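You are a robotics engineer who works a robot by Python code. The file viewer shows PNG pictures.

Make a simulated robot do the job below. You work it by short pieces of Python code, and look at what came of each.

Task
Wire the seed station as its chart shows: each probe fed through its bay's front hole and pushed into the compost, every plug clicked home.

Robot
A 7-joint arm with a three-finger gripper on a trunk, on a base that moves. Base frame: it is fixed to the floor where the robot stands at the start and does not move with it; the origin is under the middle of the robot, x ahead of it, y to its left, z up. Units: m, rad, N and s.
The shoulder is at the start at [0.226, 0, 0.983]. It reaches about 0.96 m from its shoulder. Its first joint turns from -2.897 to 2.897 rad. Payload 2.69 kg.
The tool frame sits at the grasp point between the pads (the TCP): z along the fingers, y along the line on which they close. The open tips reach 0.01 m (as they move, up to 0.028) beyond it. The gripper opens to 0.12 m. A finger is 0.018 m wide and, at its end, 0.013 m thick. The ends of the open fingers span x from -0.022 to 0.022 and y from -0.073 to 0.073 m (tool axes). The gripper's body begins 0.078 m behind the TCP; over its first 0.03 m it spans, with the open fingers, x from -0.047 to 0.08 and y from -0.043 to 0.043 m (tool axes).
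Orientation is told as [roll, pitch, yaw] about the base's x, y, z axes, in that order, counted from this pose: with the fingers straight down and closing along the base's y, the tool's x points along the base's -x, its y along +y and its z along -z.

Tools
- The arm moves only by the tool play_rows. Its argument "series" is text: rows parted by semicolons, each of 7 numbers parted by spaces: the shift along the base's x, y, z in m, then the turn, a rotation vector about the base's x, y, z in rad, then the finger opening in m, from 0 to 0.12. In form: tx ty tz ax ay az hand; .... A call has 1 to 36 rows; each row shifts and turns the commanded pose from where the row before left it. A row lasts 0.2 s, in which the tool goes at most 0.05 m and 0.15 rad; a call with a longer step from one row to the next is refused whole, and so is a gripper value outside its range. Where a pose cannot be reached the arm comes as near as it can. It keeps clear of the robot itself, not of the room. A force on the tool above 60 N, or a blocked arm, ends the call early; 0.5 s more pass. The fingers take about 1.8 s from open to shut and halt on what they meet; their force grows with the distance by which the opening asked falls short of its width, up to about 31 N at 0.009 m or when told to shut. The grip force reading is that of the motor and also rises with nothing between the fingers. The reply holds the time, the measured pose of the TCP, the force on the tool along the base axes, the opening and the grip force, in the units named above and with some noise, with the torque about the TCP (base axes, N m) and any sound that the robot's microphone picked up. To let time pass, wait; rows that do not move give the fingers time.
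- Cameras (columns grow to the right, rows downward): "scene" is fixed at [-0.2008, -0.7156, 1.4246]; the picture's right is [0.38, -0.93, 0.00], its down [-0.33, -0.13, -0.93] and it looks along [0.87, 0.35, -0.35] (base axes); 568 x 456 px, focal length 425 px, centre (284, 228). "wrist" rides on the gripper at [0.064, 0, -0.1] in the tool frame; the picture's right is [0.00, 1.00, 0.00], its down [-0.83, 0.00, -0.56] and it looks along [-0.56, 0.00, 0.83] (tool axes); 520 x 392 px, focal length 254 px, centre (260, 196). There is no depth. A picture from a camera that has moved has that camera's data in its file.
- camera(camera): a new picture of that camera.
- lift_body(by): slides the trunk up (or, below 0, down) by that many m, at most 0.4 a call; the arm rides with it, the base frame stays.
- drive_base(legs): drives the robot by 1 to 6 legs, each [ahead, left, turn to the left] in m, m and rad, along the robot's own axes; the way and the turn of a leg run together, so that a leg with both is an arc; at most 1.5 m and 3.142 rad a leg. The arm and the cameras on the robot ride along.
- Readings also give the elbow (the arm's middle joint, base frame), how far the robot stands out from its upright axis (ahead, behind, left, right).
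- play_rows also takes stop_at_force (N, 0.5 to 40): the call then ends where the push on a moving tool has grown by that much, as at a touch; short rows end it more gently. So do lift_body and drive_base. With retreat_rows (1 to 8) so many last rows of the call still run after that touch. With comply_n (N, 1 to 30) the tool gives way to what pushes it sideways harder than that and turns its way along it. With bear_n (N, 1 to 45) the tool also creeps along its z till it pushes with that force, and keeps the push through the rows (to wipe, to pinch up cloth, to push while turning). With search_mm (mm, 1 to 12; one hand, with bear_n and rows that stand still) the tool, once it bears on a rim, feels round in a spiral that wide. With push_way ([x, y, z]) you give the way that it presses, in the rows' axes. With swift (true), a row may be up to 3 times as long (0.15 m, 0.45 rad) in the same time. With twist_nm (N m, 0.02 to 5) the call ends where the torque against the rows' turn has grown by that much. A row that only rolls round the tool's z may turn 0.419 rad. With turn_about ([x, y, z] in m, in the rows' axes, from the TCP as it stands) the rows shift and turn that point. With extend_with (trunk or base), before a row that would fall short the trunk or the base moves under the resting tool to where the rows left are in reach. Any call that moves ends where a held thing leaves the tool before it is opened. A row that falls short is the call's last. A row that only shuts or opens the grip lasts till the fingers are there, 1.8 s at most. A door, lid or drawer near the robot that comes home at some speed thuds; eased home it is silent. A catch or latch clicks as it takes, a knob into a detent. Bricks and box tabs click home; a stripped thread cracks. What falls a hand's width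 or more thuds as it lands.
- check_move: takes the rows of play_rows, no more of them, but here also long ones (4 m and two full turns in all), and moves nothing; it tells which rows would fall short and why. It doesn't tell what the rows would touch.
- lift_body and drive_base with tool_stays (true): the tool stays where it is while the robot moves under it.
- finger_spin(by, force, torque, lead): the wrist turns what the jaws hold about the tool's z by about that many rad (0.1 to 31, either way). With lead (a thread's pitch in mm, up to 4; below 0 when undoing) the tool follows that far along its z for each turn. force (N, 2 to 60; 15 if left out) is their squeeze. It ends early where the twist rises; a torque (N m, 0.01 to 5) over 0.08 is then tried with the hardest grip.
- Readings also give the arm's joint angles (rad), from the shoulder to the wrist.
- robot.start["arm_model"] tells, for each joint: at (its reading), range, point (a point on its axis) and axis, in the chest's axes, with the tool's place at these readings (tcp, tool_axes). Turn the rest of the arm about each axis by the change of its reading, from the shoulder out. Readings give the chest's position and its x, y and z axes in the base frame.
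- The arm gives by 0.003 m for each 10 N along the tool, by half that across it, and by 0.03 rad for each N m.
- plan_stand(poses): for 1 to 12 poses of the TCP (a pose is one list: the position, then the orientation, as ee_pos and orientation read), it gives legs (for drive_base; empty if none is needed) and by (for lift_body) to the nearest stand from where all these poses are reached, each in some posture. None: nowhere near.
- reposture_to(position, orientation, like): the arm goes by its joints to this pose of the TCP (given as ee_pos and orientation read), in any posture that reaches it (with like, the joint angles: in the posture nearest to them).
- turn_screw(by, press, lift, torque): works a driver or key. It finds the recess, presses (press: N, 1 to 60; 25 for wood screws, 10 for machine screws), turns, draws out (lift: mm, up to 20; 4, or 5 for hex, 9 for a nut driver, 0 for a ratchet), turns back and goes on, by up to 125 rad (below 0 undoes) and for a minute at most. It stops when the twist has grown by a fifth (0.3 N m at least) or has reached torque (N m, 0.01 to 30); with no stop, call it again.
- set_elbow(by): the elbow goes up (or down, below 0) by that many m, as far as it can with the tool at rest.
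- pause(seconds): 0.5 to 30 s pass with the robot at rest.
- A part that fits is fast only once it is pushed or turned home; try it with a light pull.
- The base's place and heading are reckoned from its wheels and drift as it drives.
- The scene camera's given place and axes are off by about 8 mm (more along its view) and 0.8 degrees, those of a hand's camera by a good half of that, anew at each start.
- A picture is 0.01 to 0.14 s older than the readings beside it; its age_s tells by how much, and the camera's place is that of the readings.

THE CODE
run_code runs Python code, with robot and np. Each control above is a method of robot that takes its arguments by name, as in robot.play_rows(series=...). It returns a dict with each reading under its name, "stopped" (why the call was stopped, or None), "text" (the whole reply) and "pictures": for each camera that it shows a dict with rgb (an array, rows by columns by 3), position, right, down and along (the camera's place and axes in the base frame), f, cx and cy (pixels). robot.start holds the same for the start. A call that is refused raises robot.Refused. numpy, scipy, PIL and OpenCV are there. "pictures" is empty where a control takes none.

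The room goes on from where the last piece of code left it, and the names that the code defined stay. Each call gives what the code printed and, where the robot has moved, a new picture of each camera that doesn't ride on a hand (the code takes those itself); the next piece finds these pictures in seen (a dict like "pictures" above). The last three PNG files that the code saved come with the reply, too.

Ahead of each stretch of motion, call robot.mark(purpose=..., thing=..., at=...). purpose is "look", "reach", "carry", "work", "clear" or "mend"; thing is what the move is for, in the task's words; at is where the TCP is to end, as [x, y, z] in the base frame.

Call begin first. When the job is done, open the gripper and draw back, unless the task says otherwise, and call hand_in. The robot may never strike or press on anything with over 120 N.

Request:
begin()

```text
The code runs in /workdir/runs/start0.
time_s: 0.0
ee_pos: [0.4803, 0.1876, 0.9601]
orientation: [0.001, 0.0, 0.0]
contact_force: [-0.2, 0.7, -0.2]
moment: [0.04, -0.02, -0.01]
grip_width: 0.12
grip_force: 0.1
joint angles: [-1.7, 1.639, 0.939, 2.229, 1.096, 2.011, 2.482]
elbow: [0.2098, 0.3564, 1.0269]
trunk travel left (down, up): [-0.56, 0.054]
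robot x, y, heading: [-0.0009, 0.0, -0.0]
stands out: [0.531, 0.306, 0.429, 0.306]
chest position: [0.1265, -0.0, 0.9826]
chest axes: [[1.0, 0.0, 0.0], [0.0, 1.0, 0.0], [0.0, 0.0, 1.0]]
at 0 s; pictures: scene
```

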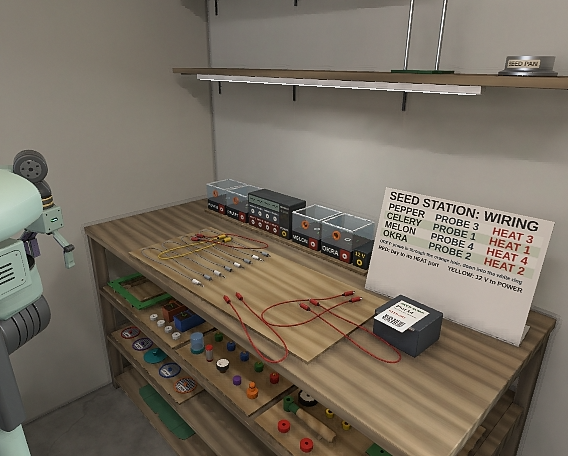

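```python
from PIL import Image
import json
print({k:(v if k not in('pictures',) else list(v.keys())) for k,v in robot.start.items()})
s=robot.camera(camera='scene')['pictures']['scene']
w=robot.camera(camera='wrist')['pictures']['wrist']
print({k:v for k,v in w.items() if k!='rgb'})
print({k:v for k,v in s.items() if k!='rgb'})
Image.fromarray(s['rgb']).crop((120,160,568,380)).resize((1792,880),Image.LANCZOS).save('s.png')
Image.fromarray(w['rgb']).resize((1040,784),Image.LANCZOS).save('w.png')
```

```text
{'stopped': None, 'text': 'time_s: 0.0\nee_pos: [0.4803, 0.1876, 0.9601]\norientation: [0.001, 0.0, 0.0]\ncontact_force: [-0.2, 0.7, -0.2]\nmoment: [0.04, -0.02, -0.01]\ngrip_width: 0.12\ngrip_force: 0.1\njoint angles: [-1.7, 1.639, 0.939, 2.229, 1.096, 2.011, 2.482]\nelbow: [0.2098, 0.3564, 1.0269]\ntrunk travel left (down, up): [-0.56, 0.054]\nrobot x, y, heading: [-0.0009, 0.0, -0.0]\nstands out: [0.531, 0.306, 0.429, 0.306]\nchest position: [0.1265, -0.0, 0.9826]\nchest axes: [[1.0, 0.0, 0.0], [0.0, 1.0, 0.0], [0.0, 0.0, 1.0]]', 'time_s': 0.0, 'ee_pos': [0.4803, 0.1876, 0.9601], 'orientation': [0.001, 0.0, 0.0], 'contact_force': [-0.2, 0.7, -0.2], 'moment': [0.04, -0.02, -0.01], 'grip_width': 0.12, 'grip_force': 0.1, 'joint angles': [-1.7, 1.639, 0.939, 2.229, 1.096, 2.011, 2.482], 'elbow': [0.2098, 0.3564, 1.0269], 'trunk travel left (down, up)': [-0.56, 0.054], 'robot x, y, heading': [-0.0009, 0.0, -0.0], 'stands out': [0.531, 0.306, 0.429, 0.306], 'chest position': [0.1265, -0.0, 0.9826], 'chest axes': [[1.0, 0.0, 0.0], [0.0, 1.0, 0.0], [0.0, 0.0, 1.0]], 'pictures': ['scene', 'wrist'], 'arm_model': {'at': [-1.69943, 1.63834, 0.93811, 2.22879, 1.09537, 2.00992, 2.48256], 'range': [[-2.86234, 2.86234], [-1.15192, 2.16421], [-2.56563, 2.56563], [0.03491, 2.56563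], [-2.86234, 2.86234], [-2.00713, 2.00713], [-3.00197, 3.00197]], 'point': [[0.1, 0.0, 0.1], [0.1, 0.0, 0.0], [0.0862, 0.1069, 0.0073], [0.0823, 0.3585, 0.0451], [0.1785, 0.3236, 0.1088], [0.3536, 0.1879, 0.2129], [0.3536, 0.1878, 0.1429]], 'axis': [[0.0, 0.0, -1.0], [0.9917, 0.1284, 0.0], [-0.1281, 0.9895, 0.0675], [0.5794, 0.1299, -0.8046], [0.7152, -0.5545, 0.4255], [0.6127, 0.7903, 0.0], [0.0003, -0.0002, -1.0]], 'slides': [False, False, False, False, False, False, False], 'tcp': [0.3536, 0.1878, -0.0225], 'tool_axes': [[-1.0, 0.0004, -0.0003], [0.0004, 1.0, -0.0002], [0.0003, -0.0002, -1.0]]}}
{'position': array([0.4164, 0.1858, 1.0595]), 'right': array([-0.006 ,  1.    , -0.0011]), 'down': array([0.8308, 0.0056, 0.5565]), 'along': array([ 0.5565,  0.0024, -0.8308]), 'f': 254.5, 'cx': 260.0, 'cy': 196.0, 'age_s': 0.015}
{'position': array([-0.2008, -0.7156,  1.4246]), 'right': array([ 0.3781, -0.9258,  0.    ]), 'down': array([-0.3287, -0.1342, -0.9349]), 'along': array([ 0.8654,  0.3535, -0.355 ]), 'f': 425.2, 'cx': 284.0, 'cy': 228.0, 'age_s': 0.03}
at 0 s; pictures: s.png, w.png
```

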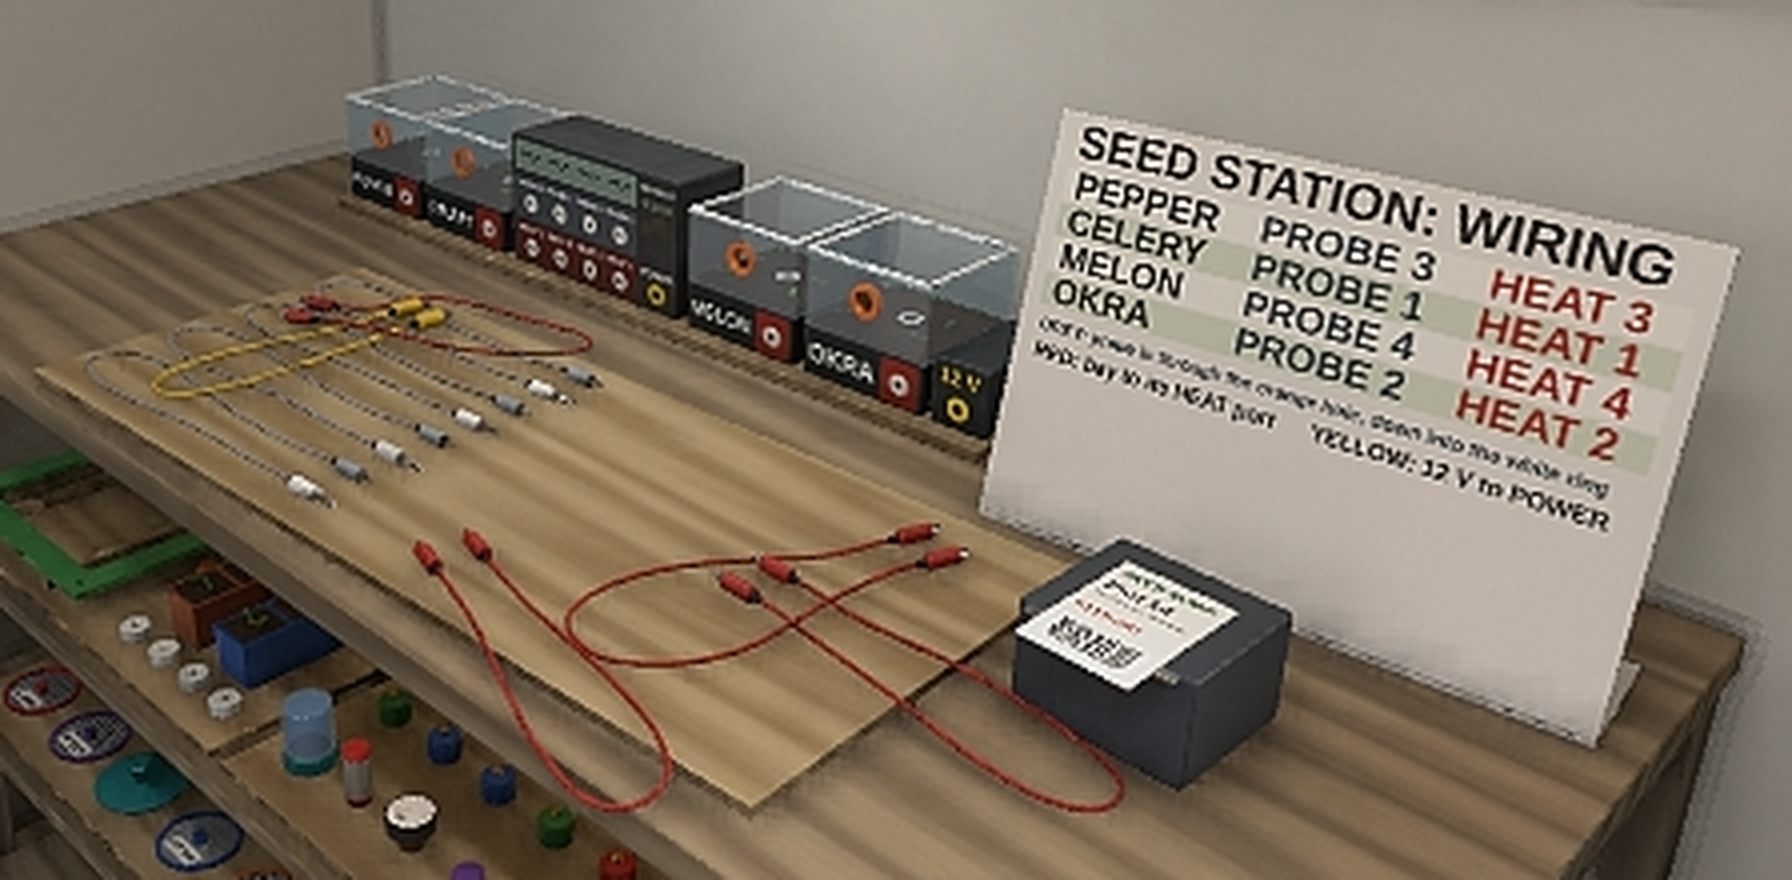

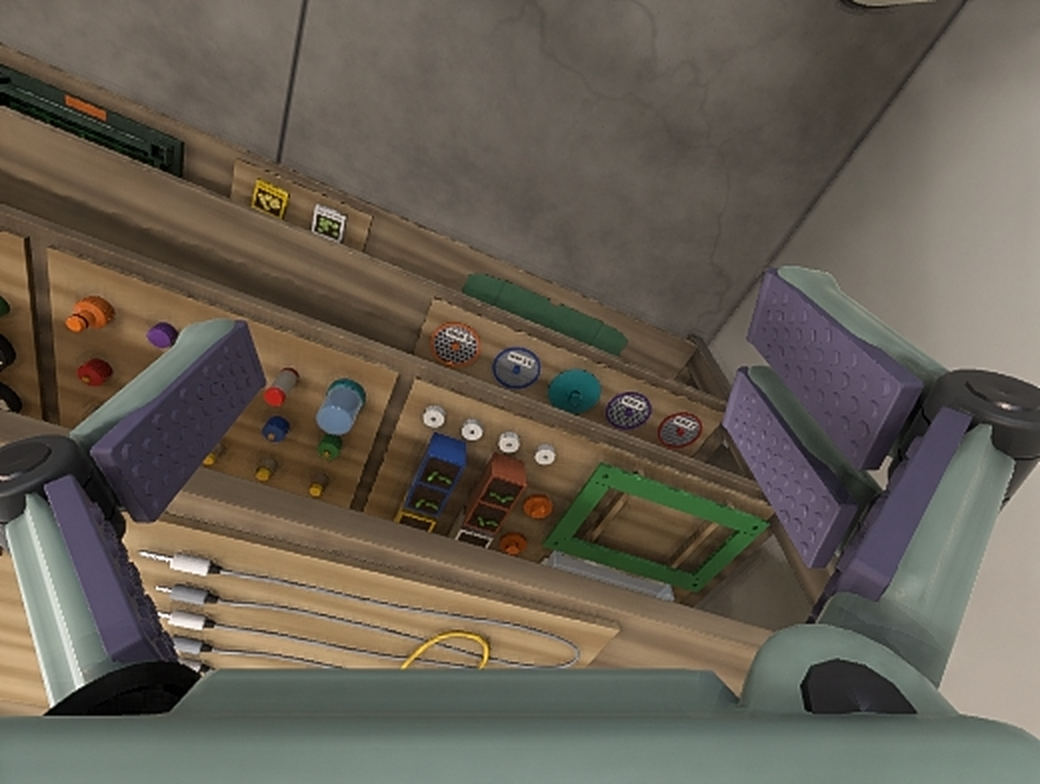

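```python
import cv2, os
from scipy.spatial.transform import Rotation as Rot
def grab(cam,n=6):
    ps=[robot.camera(camera=cam)['pictures'][cam] for _ in range(n)]
    p=dict(ps[-1]); p['rgb']=np.mean([q['rgb'].astype(float) for q in ps],0).round().astype(np.uint8)
    for k in('position','right','down','along'): p[k]=np.mean([q[k] for q in ps],0)
    return p
def ray(p,u,v):
    d=p['along']+p['right']*(u-p['cx'])/p['f']+p['down']*(v-p['cy'])/p['f']
    return np.array(p['position']),d/np.linalg.norm(d)
def proj(p,X):
    d=np.asarray(X)-p['position']; z=d@p['along']
    return np.stack([p['cx']+p['f']*(d@p['right'])/z,p['cy']+p['f']*(d@p['down'])/z],-1)
def onz(p,u,v,z):
    o,d=ray(p,u,v); return o+d*(z-o[2])/d[2]
def tri(obs):
    A=np.zeros((3,3));b=np.zeros(3);L=[]
    for p,u,v in obs:
        o,d=ray(p,u,v);M=np.eye(3)-np.outer(d,d);A+=M;b+=M@o;L.append((o,M))
    X=np.linalg.solve(A,b)
    return X,[float(np.linalg.norm(M@(X-o))) for o,M in L]
from PIL import ImageDraw
def zoom(p,box,k,name,step=10,marks=None,gamma=1.0):
    x0,y0,x1,y1=box
    rgb=p['rgb']
    if gamma!=1: rgb=(255*(rgb/255.)**gamma).astype(np.uint8)
    im=Image.fromarray(rgb).crop(box).resize(((x1-x0)*k,(y1-y0)*k),Image.BICUBIC)
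    d=ImageDraw.Draw(im)
    for x in range((x0//step+1)*step,x1,step):
        X=(x-x0)*k; d.line([(X,0),(X,8)],fill=(0,255,255)); d.text((X+2,8),str(x),fill=(0,255,255))
    for y in range((y0//step+1)*step,y1,step):
        Y=(y-y0)*k; d.line([(0,Y),(8,Y)],fill=(0,255,255)); d.text((10,Y-5),str(y),fill=(0,255,255))
    if marks is not None:
        for m in marks:
            X=(m[0]-x0)*k;Y=(m[1]-y0)*k
            d.line([(X-5,Y),(X+5,Y)],fill=(0,255,0));d.line([(X,Y-5),(X,Y+5)],fill=(0,255,0))
    im.save(name)
S0=grab('scene',12);W0=grab('wrist',8)
zoom(S0,(195,170,385,280),9,'a.png')
zoom(S0,(125,215,295,300),10,'b.png')
zoom(W0,(40,240,340,350),6,'c.png')
```

```text
at 0 s; pictures: a.png, b.png, c.png
```

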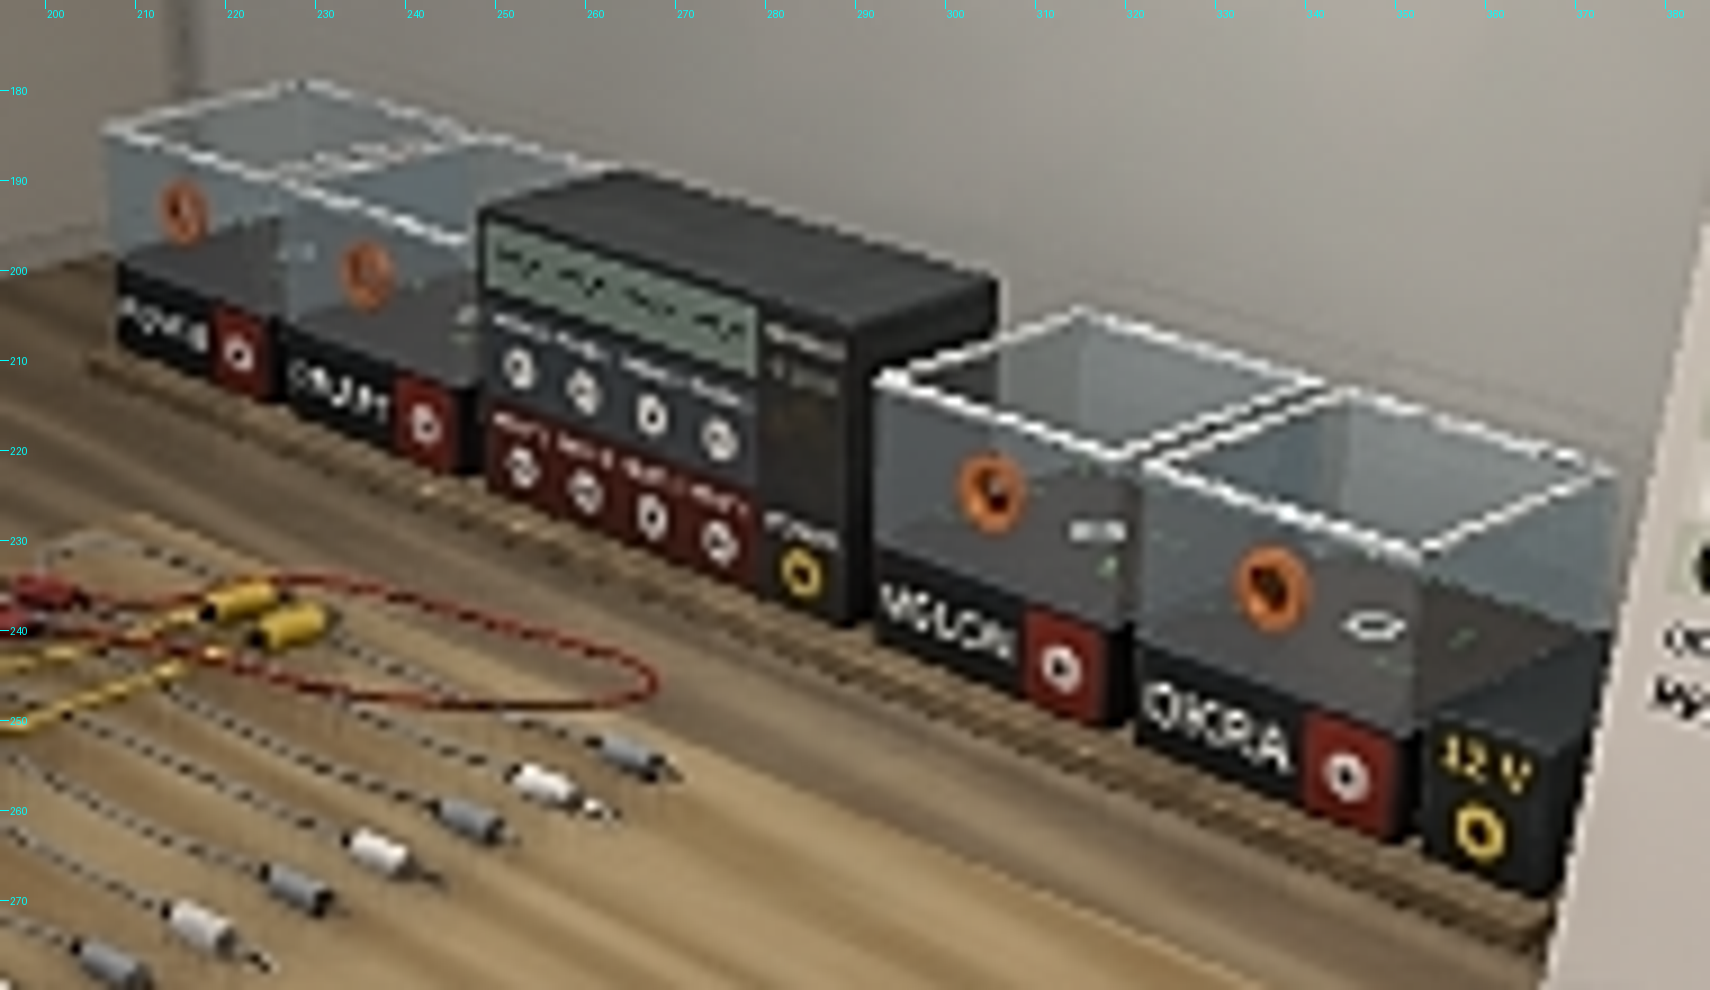

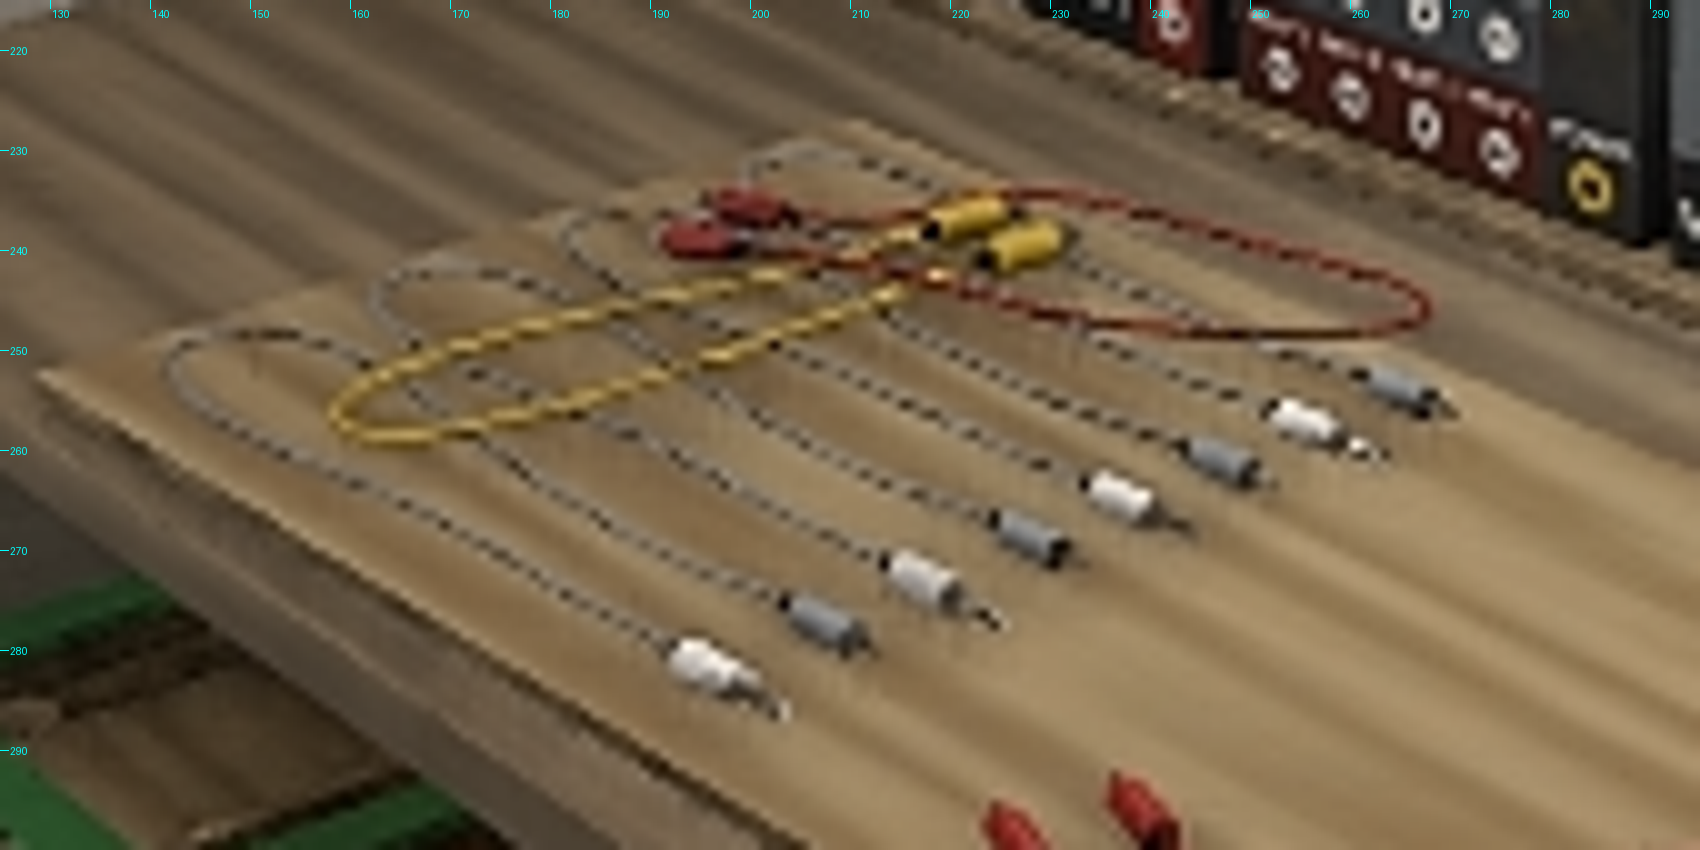

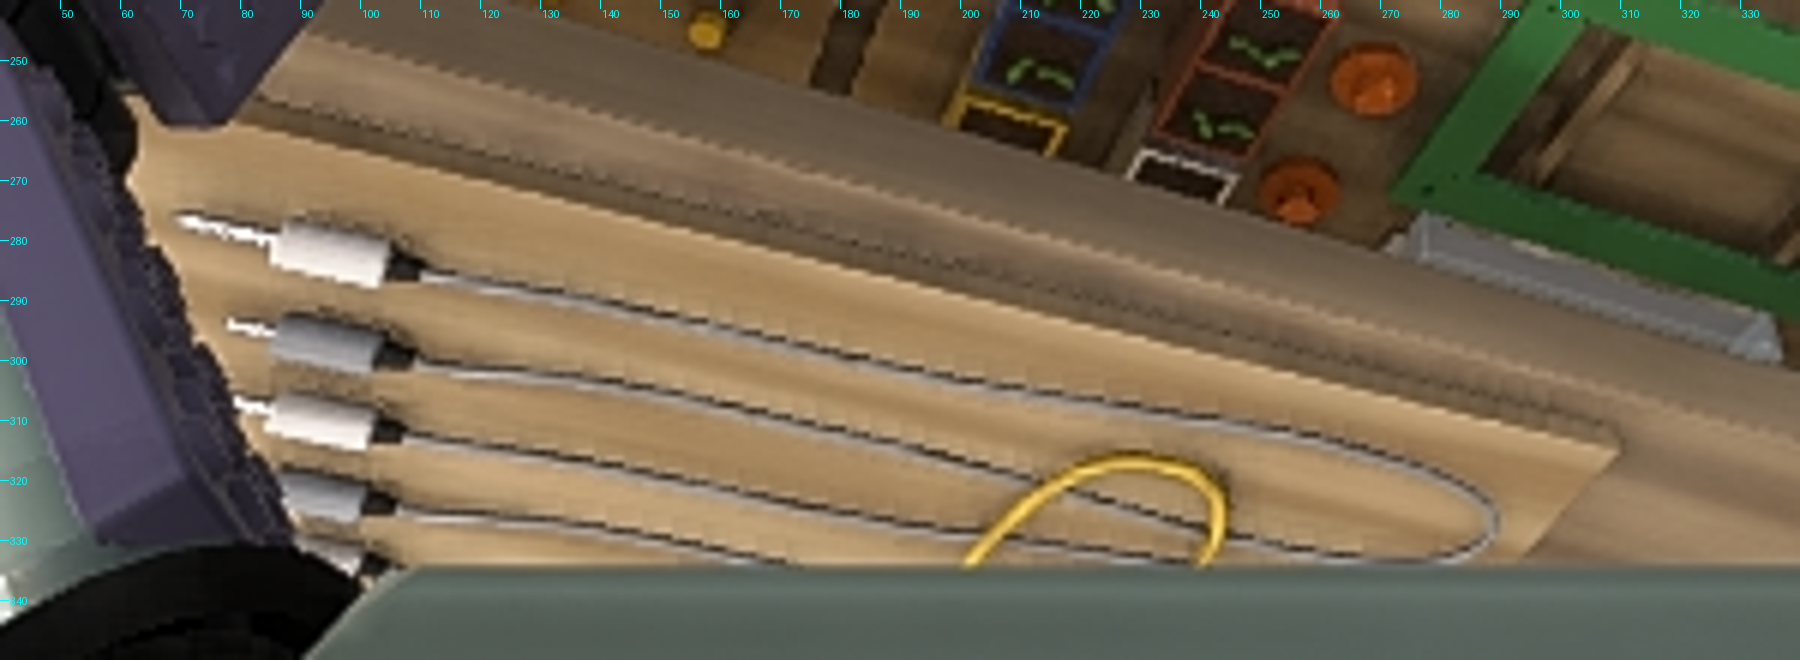

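```python
np.set_printoptions(precision=4,suppress=True,linewidth=160)
for n,a,b in [('corner',(128.6,252.3),(310,315.5)),('w1',(195.7,281.5),(95,282.3)),('g1',(207.3,277.3),(94,297)),('w2',(217.5,273),(93,310.2))]:
    print(n,tri([(S0,*a),(W0,*b)]))
zoom(S0,(205,275,455,380),7,'a.png')
zoom(S0,(360,180,568,360),7,'b.png')
```

```text
corner (array([0.8145, 0.2695, 0.8295]), [0.008466654525716665, 0.00846665452571652])
w1 (array([ 0.7304, -0.0523,  0.8275]), [0.0057189101980867855, 0.005718910198086786])
g1 (array([ 0.7686, -0.0683,  0.8258]), [0.006036693418367637, 0.006036693418367635])
w2 (array([ 0.8043, -0.0827,  0.8258]), [0.006384284680540787, 0.006384284680540782])
at 0 s; pictures: a.png, b.png
```

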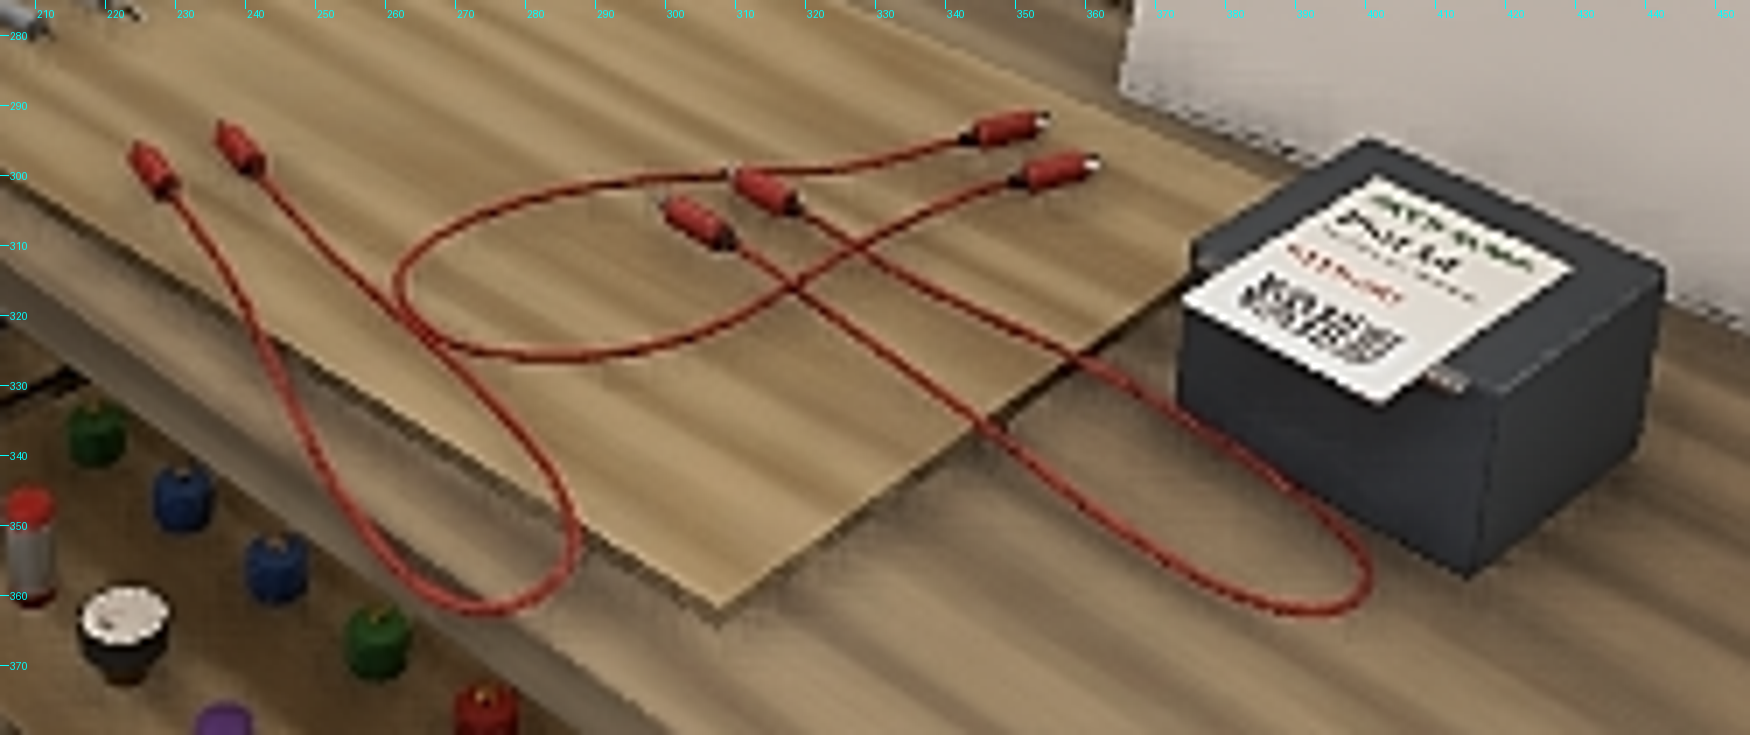

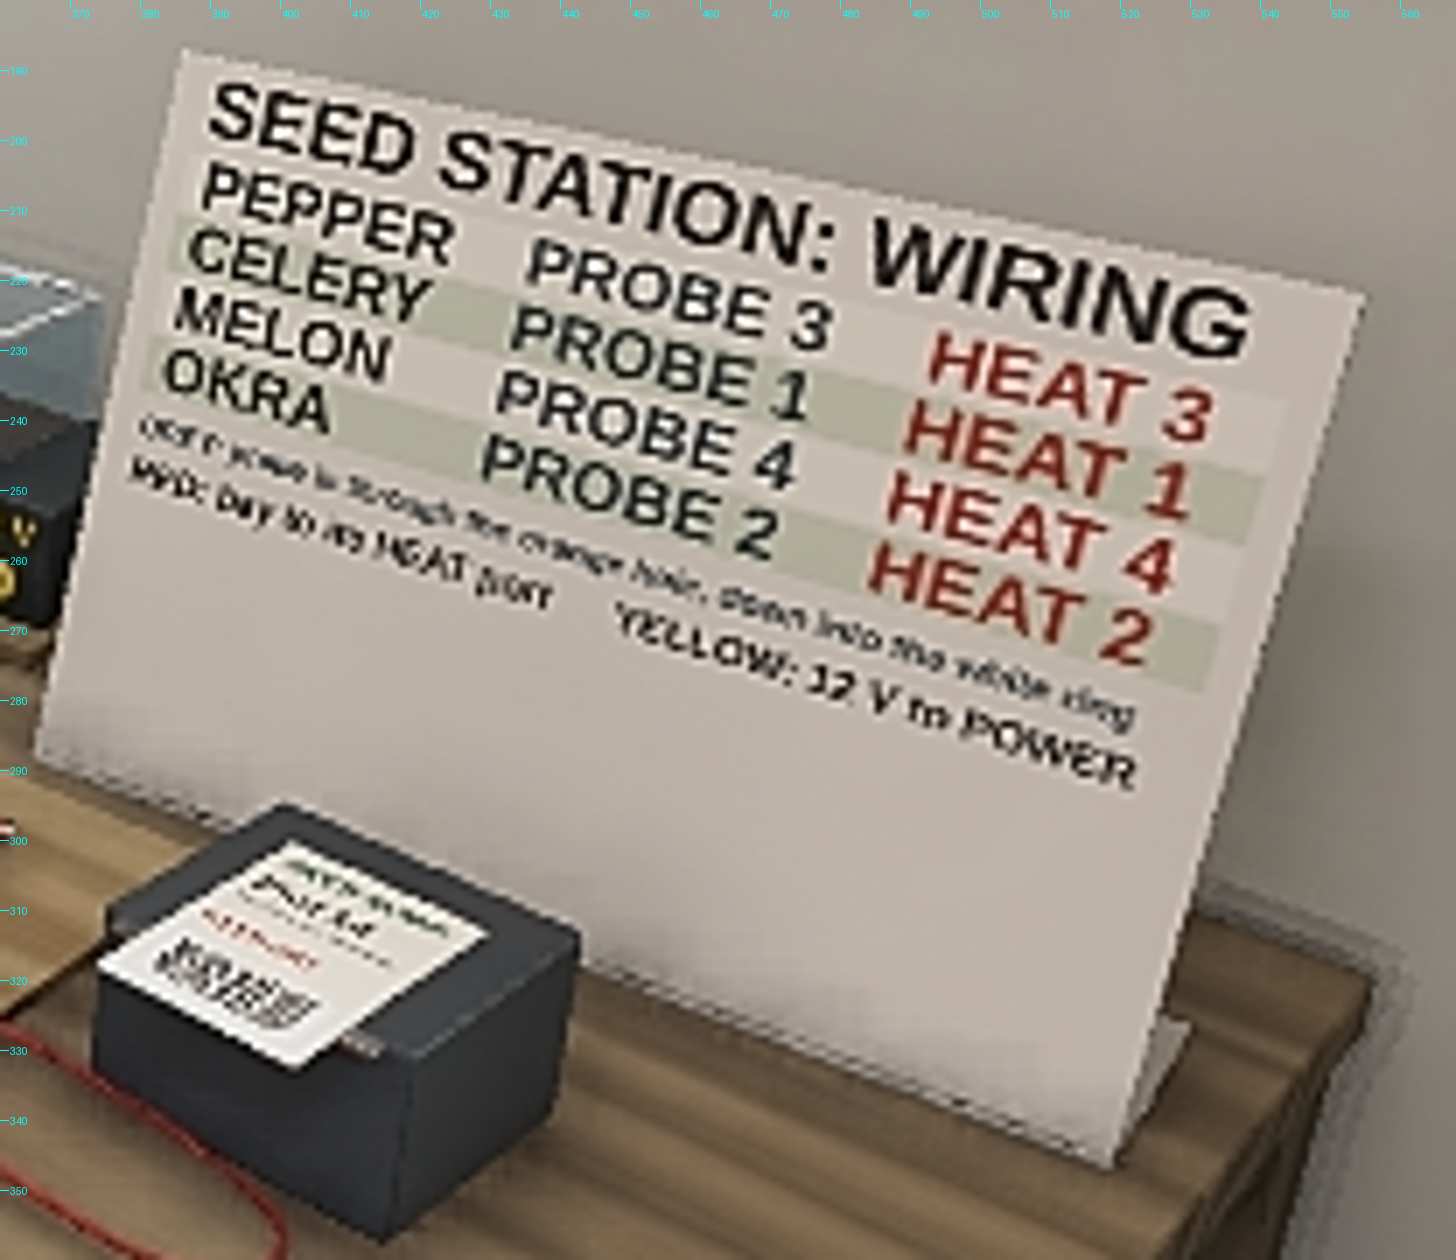

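```python
zb=0.82
for n,a in [('cNL',(128.6,252.3)),('cNR',(307.3,361.5)),('cFL',(211,227)),('plinthL',(205,211)),('plinthR',(367,276)),('benchNL',(84,228)),('benchFR',(556,320)),('chartL',(365,288)),('chartR',(519,346.5)),('box',(414.5,357.5))]:
    print(n,onz(S0,*a,zb))
A=onz(S0,128.6,252.3,zb);B=onz(S0,307.3,361.5,zb)
print(np.degrees(np.arctan2(*(A-B)[[1,0]])),np.linalg.norm(A-B))
A=onz(S0,205,211,zb-.005);B=onz(S0,367,276,zb-.005)
print(np.degrees(np.arctan2(*(A-B)[[1,0]])),np.linalg.norm(A-B))
def ortho(p,z,org,ex,ey,w,h,res):
    # image right=ex, image up=ey
    U,V=np.meshgrid((np.arange(int(w/res))+.5)*res,(np.arange(int(h/res))+.5)*res)
    X=np.array(org)[None,None]+U[...,None]*ex-V[...,None]*ey
    uv=proj(p,X)-.5
    return cv2.remap(p['rgb'],uv[...,0].astype(np.float32),uv[...,1].astype(np.float32),cv2.INTER_CUBIC)
im=ortho(S0,0,[1.5,0.6,0.825],np.array([0,-1.,0]),np.array([1.,0,0]),1.7,1.2,0.001)
Image.fromarray(im).save('a.png')
```

```text
cNL [0.8479 0.2972 0.82  ]
cNR [ 0.5291 -0.4726  0.82  ]
cFL [1.1723 0.1631 0.82  ]
plinthL [1.3378 0.2949 0.82  ]
plinthR [ 0.9835 -0.5087  0.82  ]
benchNL [0.9702 0.6281 0.82  ]
benchFR [ 0.9233 -1.0061  0.82  ]
chartL [ 0.9056 -0.5192  0.82  ]
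chartR [ 0.7645 -0.9077  0.82  ]
box [ 0.6321 -0.6887  0.82  ]
67.50415687088572 0.8332306556010183
66.20637628329565 0.8854997120797864
at 0 s; pictures: a.png
```

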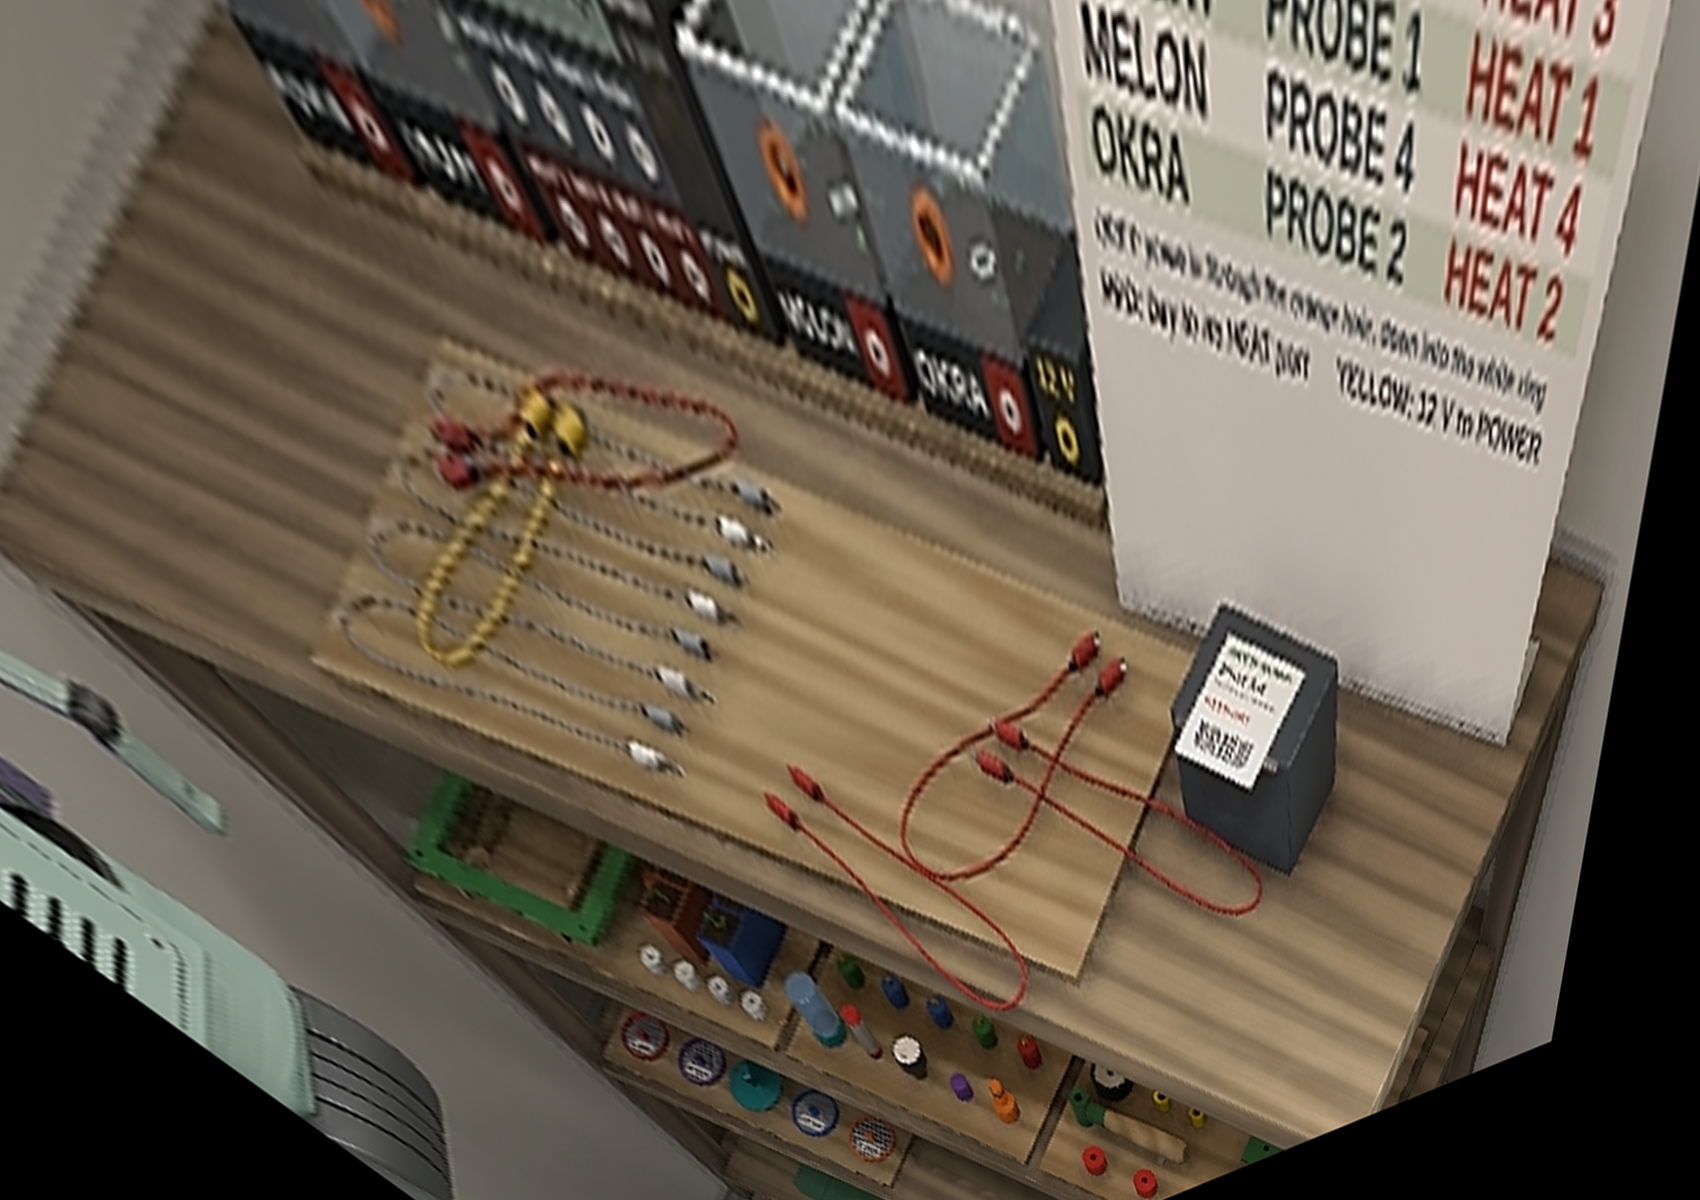

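```python
th=np.radians(-23.0)
EU=np.array([np.cos(th),np.sin(th),0]);EV=np.array([-np.sin(th),np.cos(th),0]);EZ=np.array([0,0,1.])
def onu(p,a,b,u):
    o,d=ray(p,a,b); X=o+d*(u-o@EU)/(d@EU); return np.array([X@EU,X@EV,X[2]])
pts=dict(hP=(215.5,193.5),hC=(235.7,200.5),hM=(305.2,224.5),hO=(336.3,235.3),sP=(221.5,209.3),sC=(242.2,217),sM=(312.6,244),sO=(344.5,256),v12=(359.3,262.4),pw=(284,233.7),
 p1=(252.7,210.8),p2=(259.8,213.3),p3=(267.3,216),p4=(275,218.8),h1=(253,221.8),h2=(260,224.5),h3=(267.3,227.3),h4=(274.8,230),topP=(207,184),topO=(353,231.5),topM=(292.5,211.5),botO=(351,263.5),botP=(208,207.5),soilO=(352,251.5),ctlTL=(248.3,193),ctlTR=(289.5,206.5))
for k,a in pts.items(): print(k,onu(S0,*a,1.13))
im=ortho(S0,0,1.13*EU+0.85*EV+1.0*EZ,-EV,EZ,1.0,0.22,0.00055)
Image.fromarray(im).save('a.png')
for n,a in [('ringO',(347.7,239.5)),('ringM',(317,229))]:
    for z in (0.875,0.88):
        X=onz(S0,*a,z);print(n,X@EU,X@EV,z)
for n,a in [('Oback',(374,222.3)),('Oback2',(345,213.5))]:
    X=onz(S0,*a,onu(S0,353,231.5,1.13)[2]);print(n,X@EU,X@EV)
```

```text
hP [1.13   0.7255 0.9126]
hC [1.13   0.587  0.9113]
hM [1.13   0.2007 0.908 ]
hO [1.13   0.0622 0.9066]
sP [1.13   0.6883 0.8496]
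sC [1.13   0.5488 0.8492]
sM [1.13   0.1641 0.8449]
sO [1.13   0.0246 0.8442]
v12 [ 1.13   -0.0347  0.841 ]
pw [1.13   0.306  0.8438]
p1 [1.13   0.4815 0.8919]
p2 [1.13   0.4395 0.8916]
p3 [1.13   0.3965 0.8911]
p4 [1.13   0.3539 0.8905]
h1 [1.13   0.4816 0.8456]
h2 [1.13   0.4397 0.8451]
h3 [1.13   0.3975 0.8447]
h4 [1.13   0.3555 0.845 ]
topP [1.13   0.7848 0.9436]
topO [ 1.13   -0.0031  0.938 ]
topM [1.13   0.2629 0.9411]
botO [ 1.13   -0.003   0.8264]
botP [1.13   0.7892 0.8345]
soilO [ 1.13   -0.004   0.8693]
ctlTL [1.13   0.5052 0.96  ]
ctlTR [1.13   0.2781 0.9563]
ringO 1.1903267333686547 0.059417016536735534 0.875
ringO 1.180359876450942 0.0521700269054769 0.88
ringM 1.1917884246291897 0.198736757524279 0.875
ringM 1.1818082699380004 0.19022230300048454 0.88
Oback 1.2486474995274073 -0.0014207750888804885
Oback2 1.2526354418983692 0.12284890552598181
at 0 s; pictures: a.png
```

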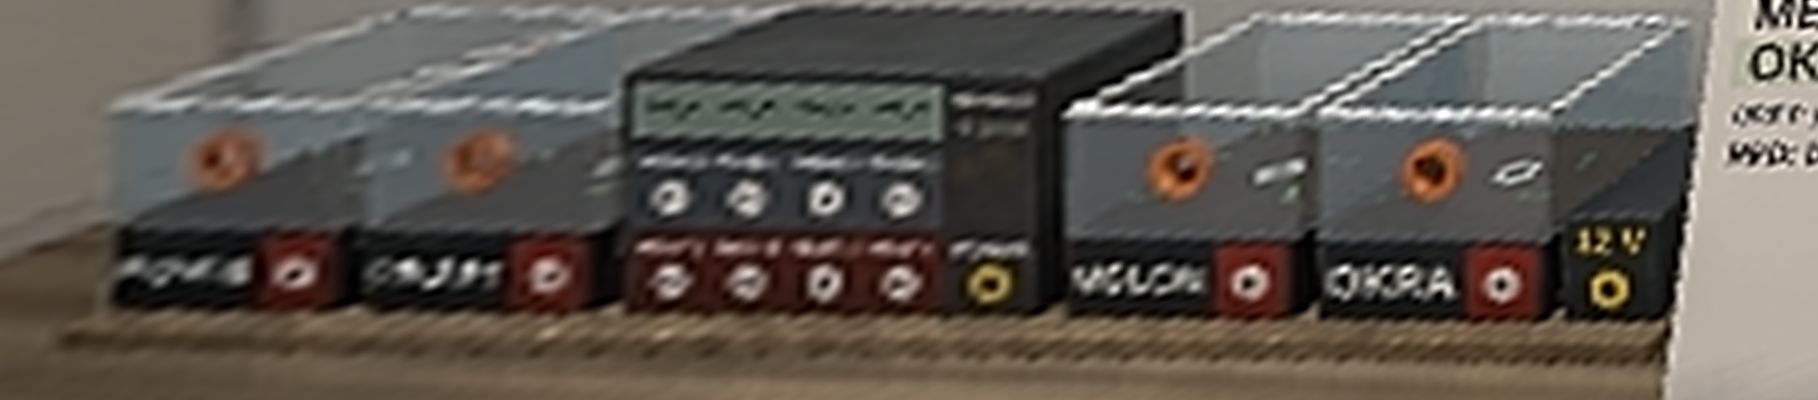

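```python
zoom(W0,(0,140,160,370),5,'a.png',gamma=0.7)
zoom(W0,(340,120,520,370),5,'b.png',gamma=0.7)
zoom(S0,(0,130,120,300),8,'c.png',gamma=0.8)
# wrist camera in tool frame
CAMT=dict(position=np.array([0.064,0,-0.1]),right=np.array([0,1.,0]),down=np.array([-0.8308,0,-0.5565]),along=np.array([-0.5565,0,0.8308]),f=254.5,cx=260,cy=196)
def ony(p,a,b,y):
    o,d=ray(p,a,b);return o+d*(y-o[1])/d[1]
for a in [(245,322),(265,385),(150,520),(90,450)]: print(ony(CAMT,a[0]/2,a[1]/2,-0.06))
for a in [(768,270),(748,342),(870,470),(920,385),(740,370),(724,432),(815,568),(855,505)]: print(ony(CAMT,a[0]/2,a[1]/2,0.06))
```

```text
[ 0.0149 -0.06    0.0008]
[-0.0013 -0.06    0.0004]
[ 0.0008 -0.06   -0.043 ]
[ 0.0178 -0.06   -0.0455]
[0.02   0.06   0.0187]
[0.0004 0.06   0.0186]
[ 0.0043  0.06   -0.0349]
[ 0.0224  0.06   -0.036 ]
[-0.0083  0.06    0.0187]
[-0.0291  0.06    0.0178]
[-0.0234  0.06   -0.0339]
[-0.0035  0.06   -0.0355]
at 0 s; pictures: a.png, b.png, c.png
```

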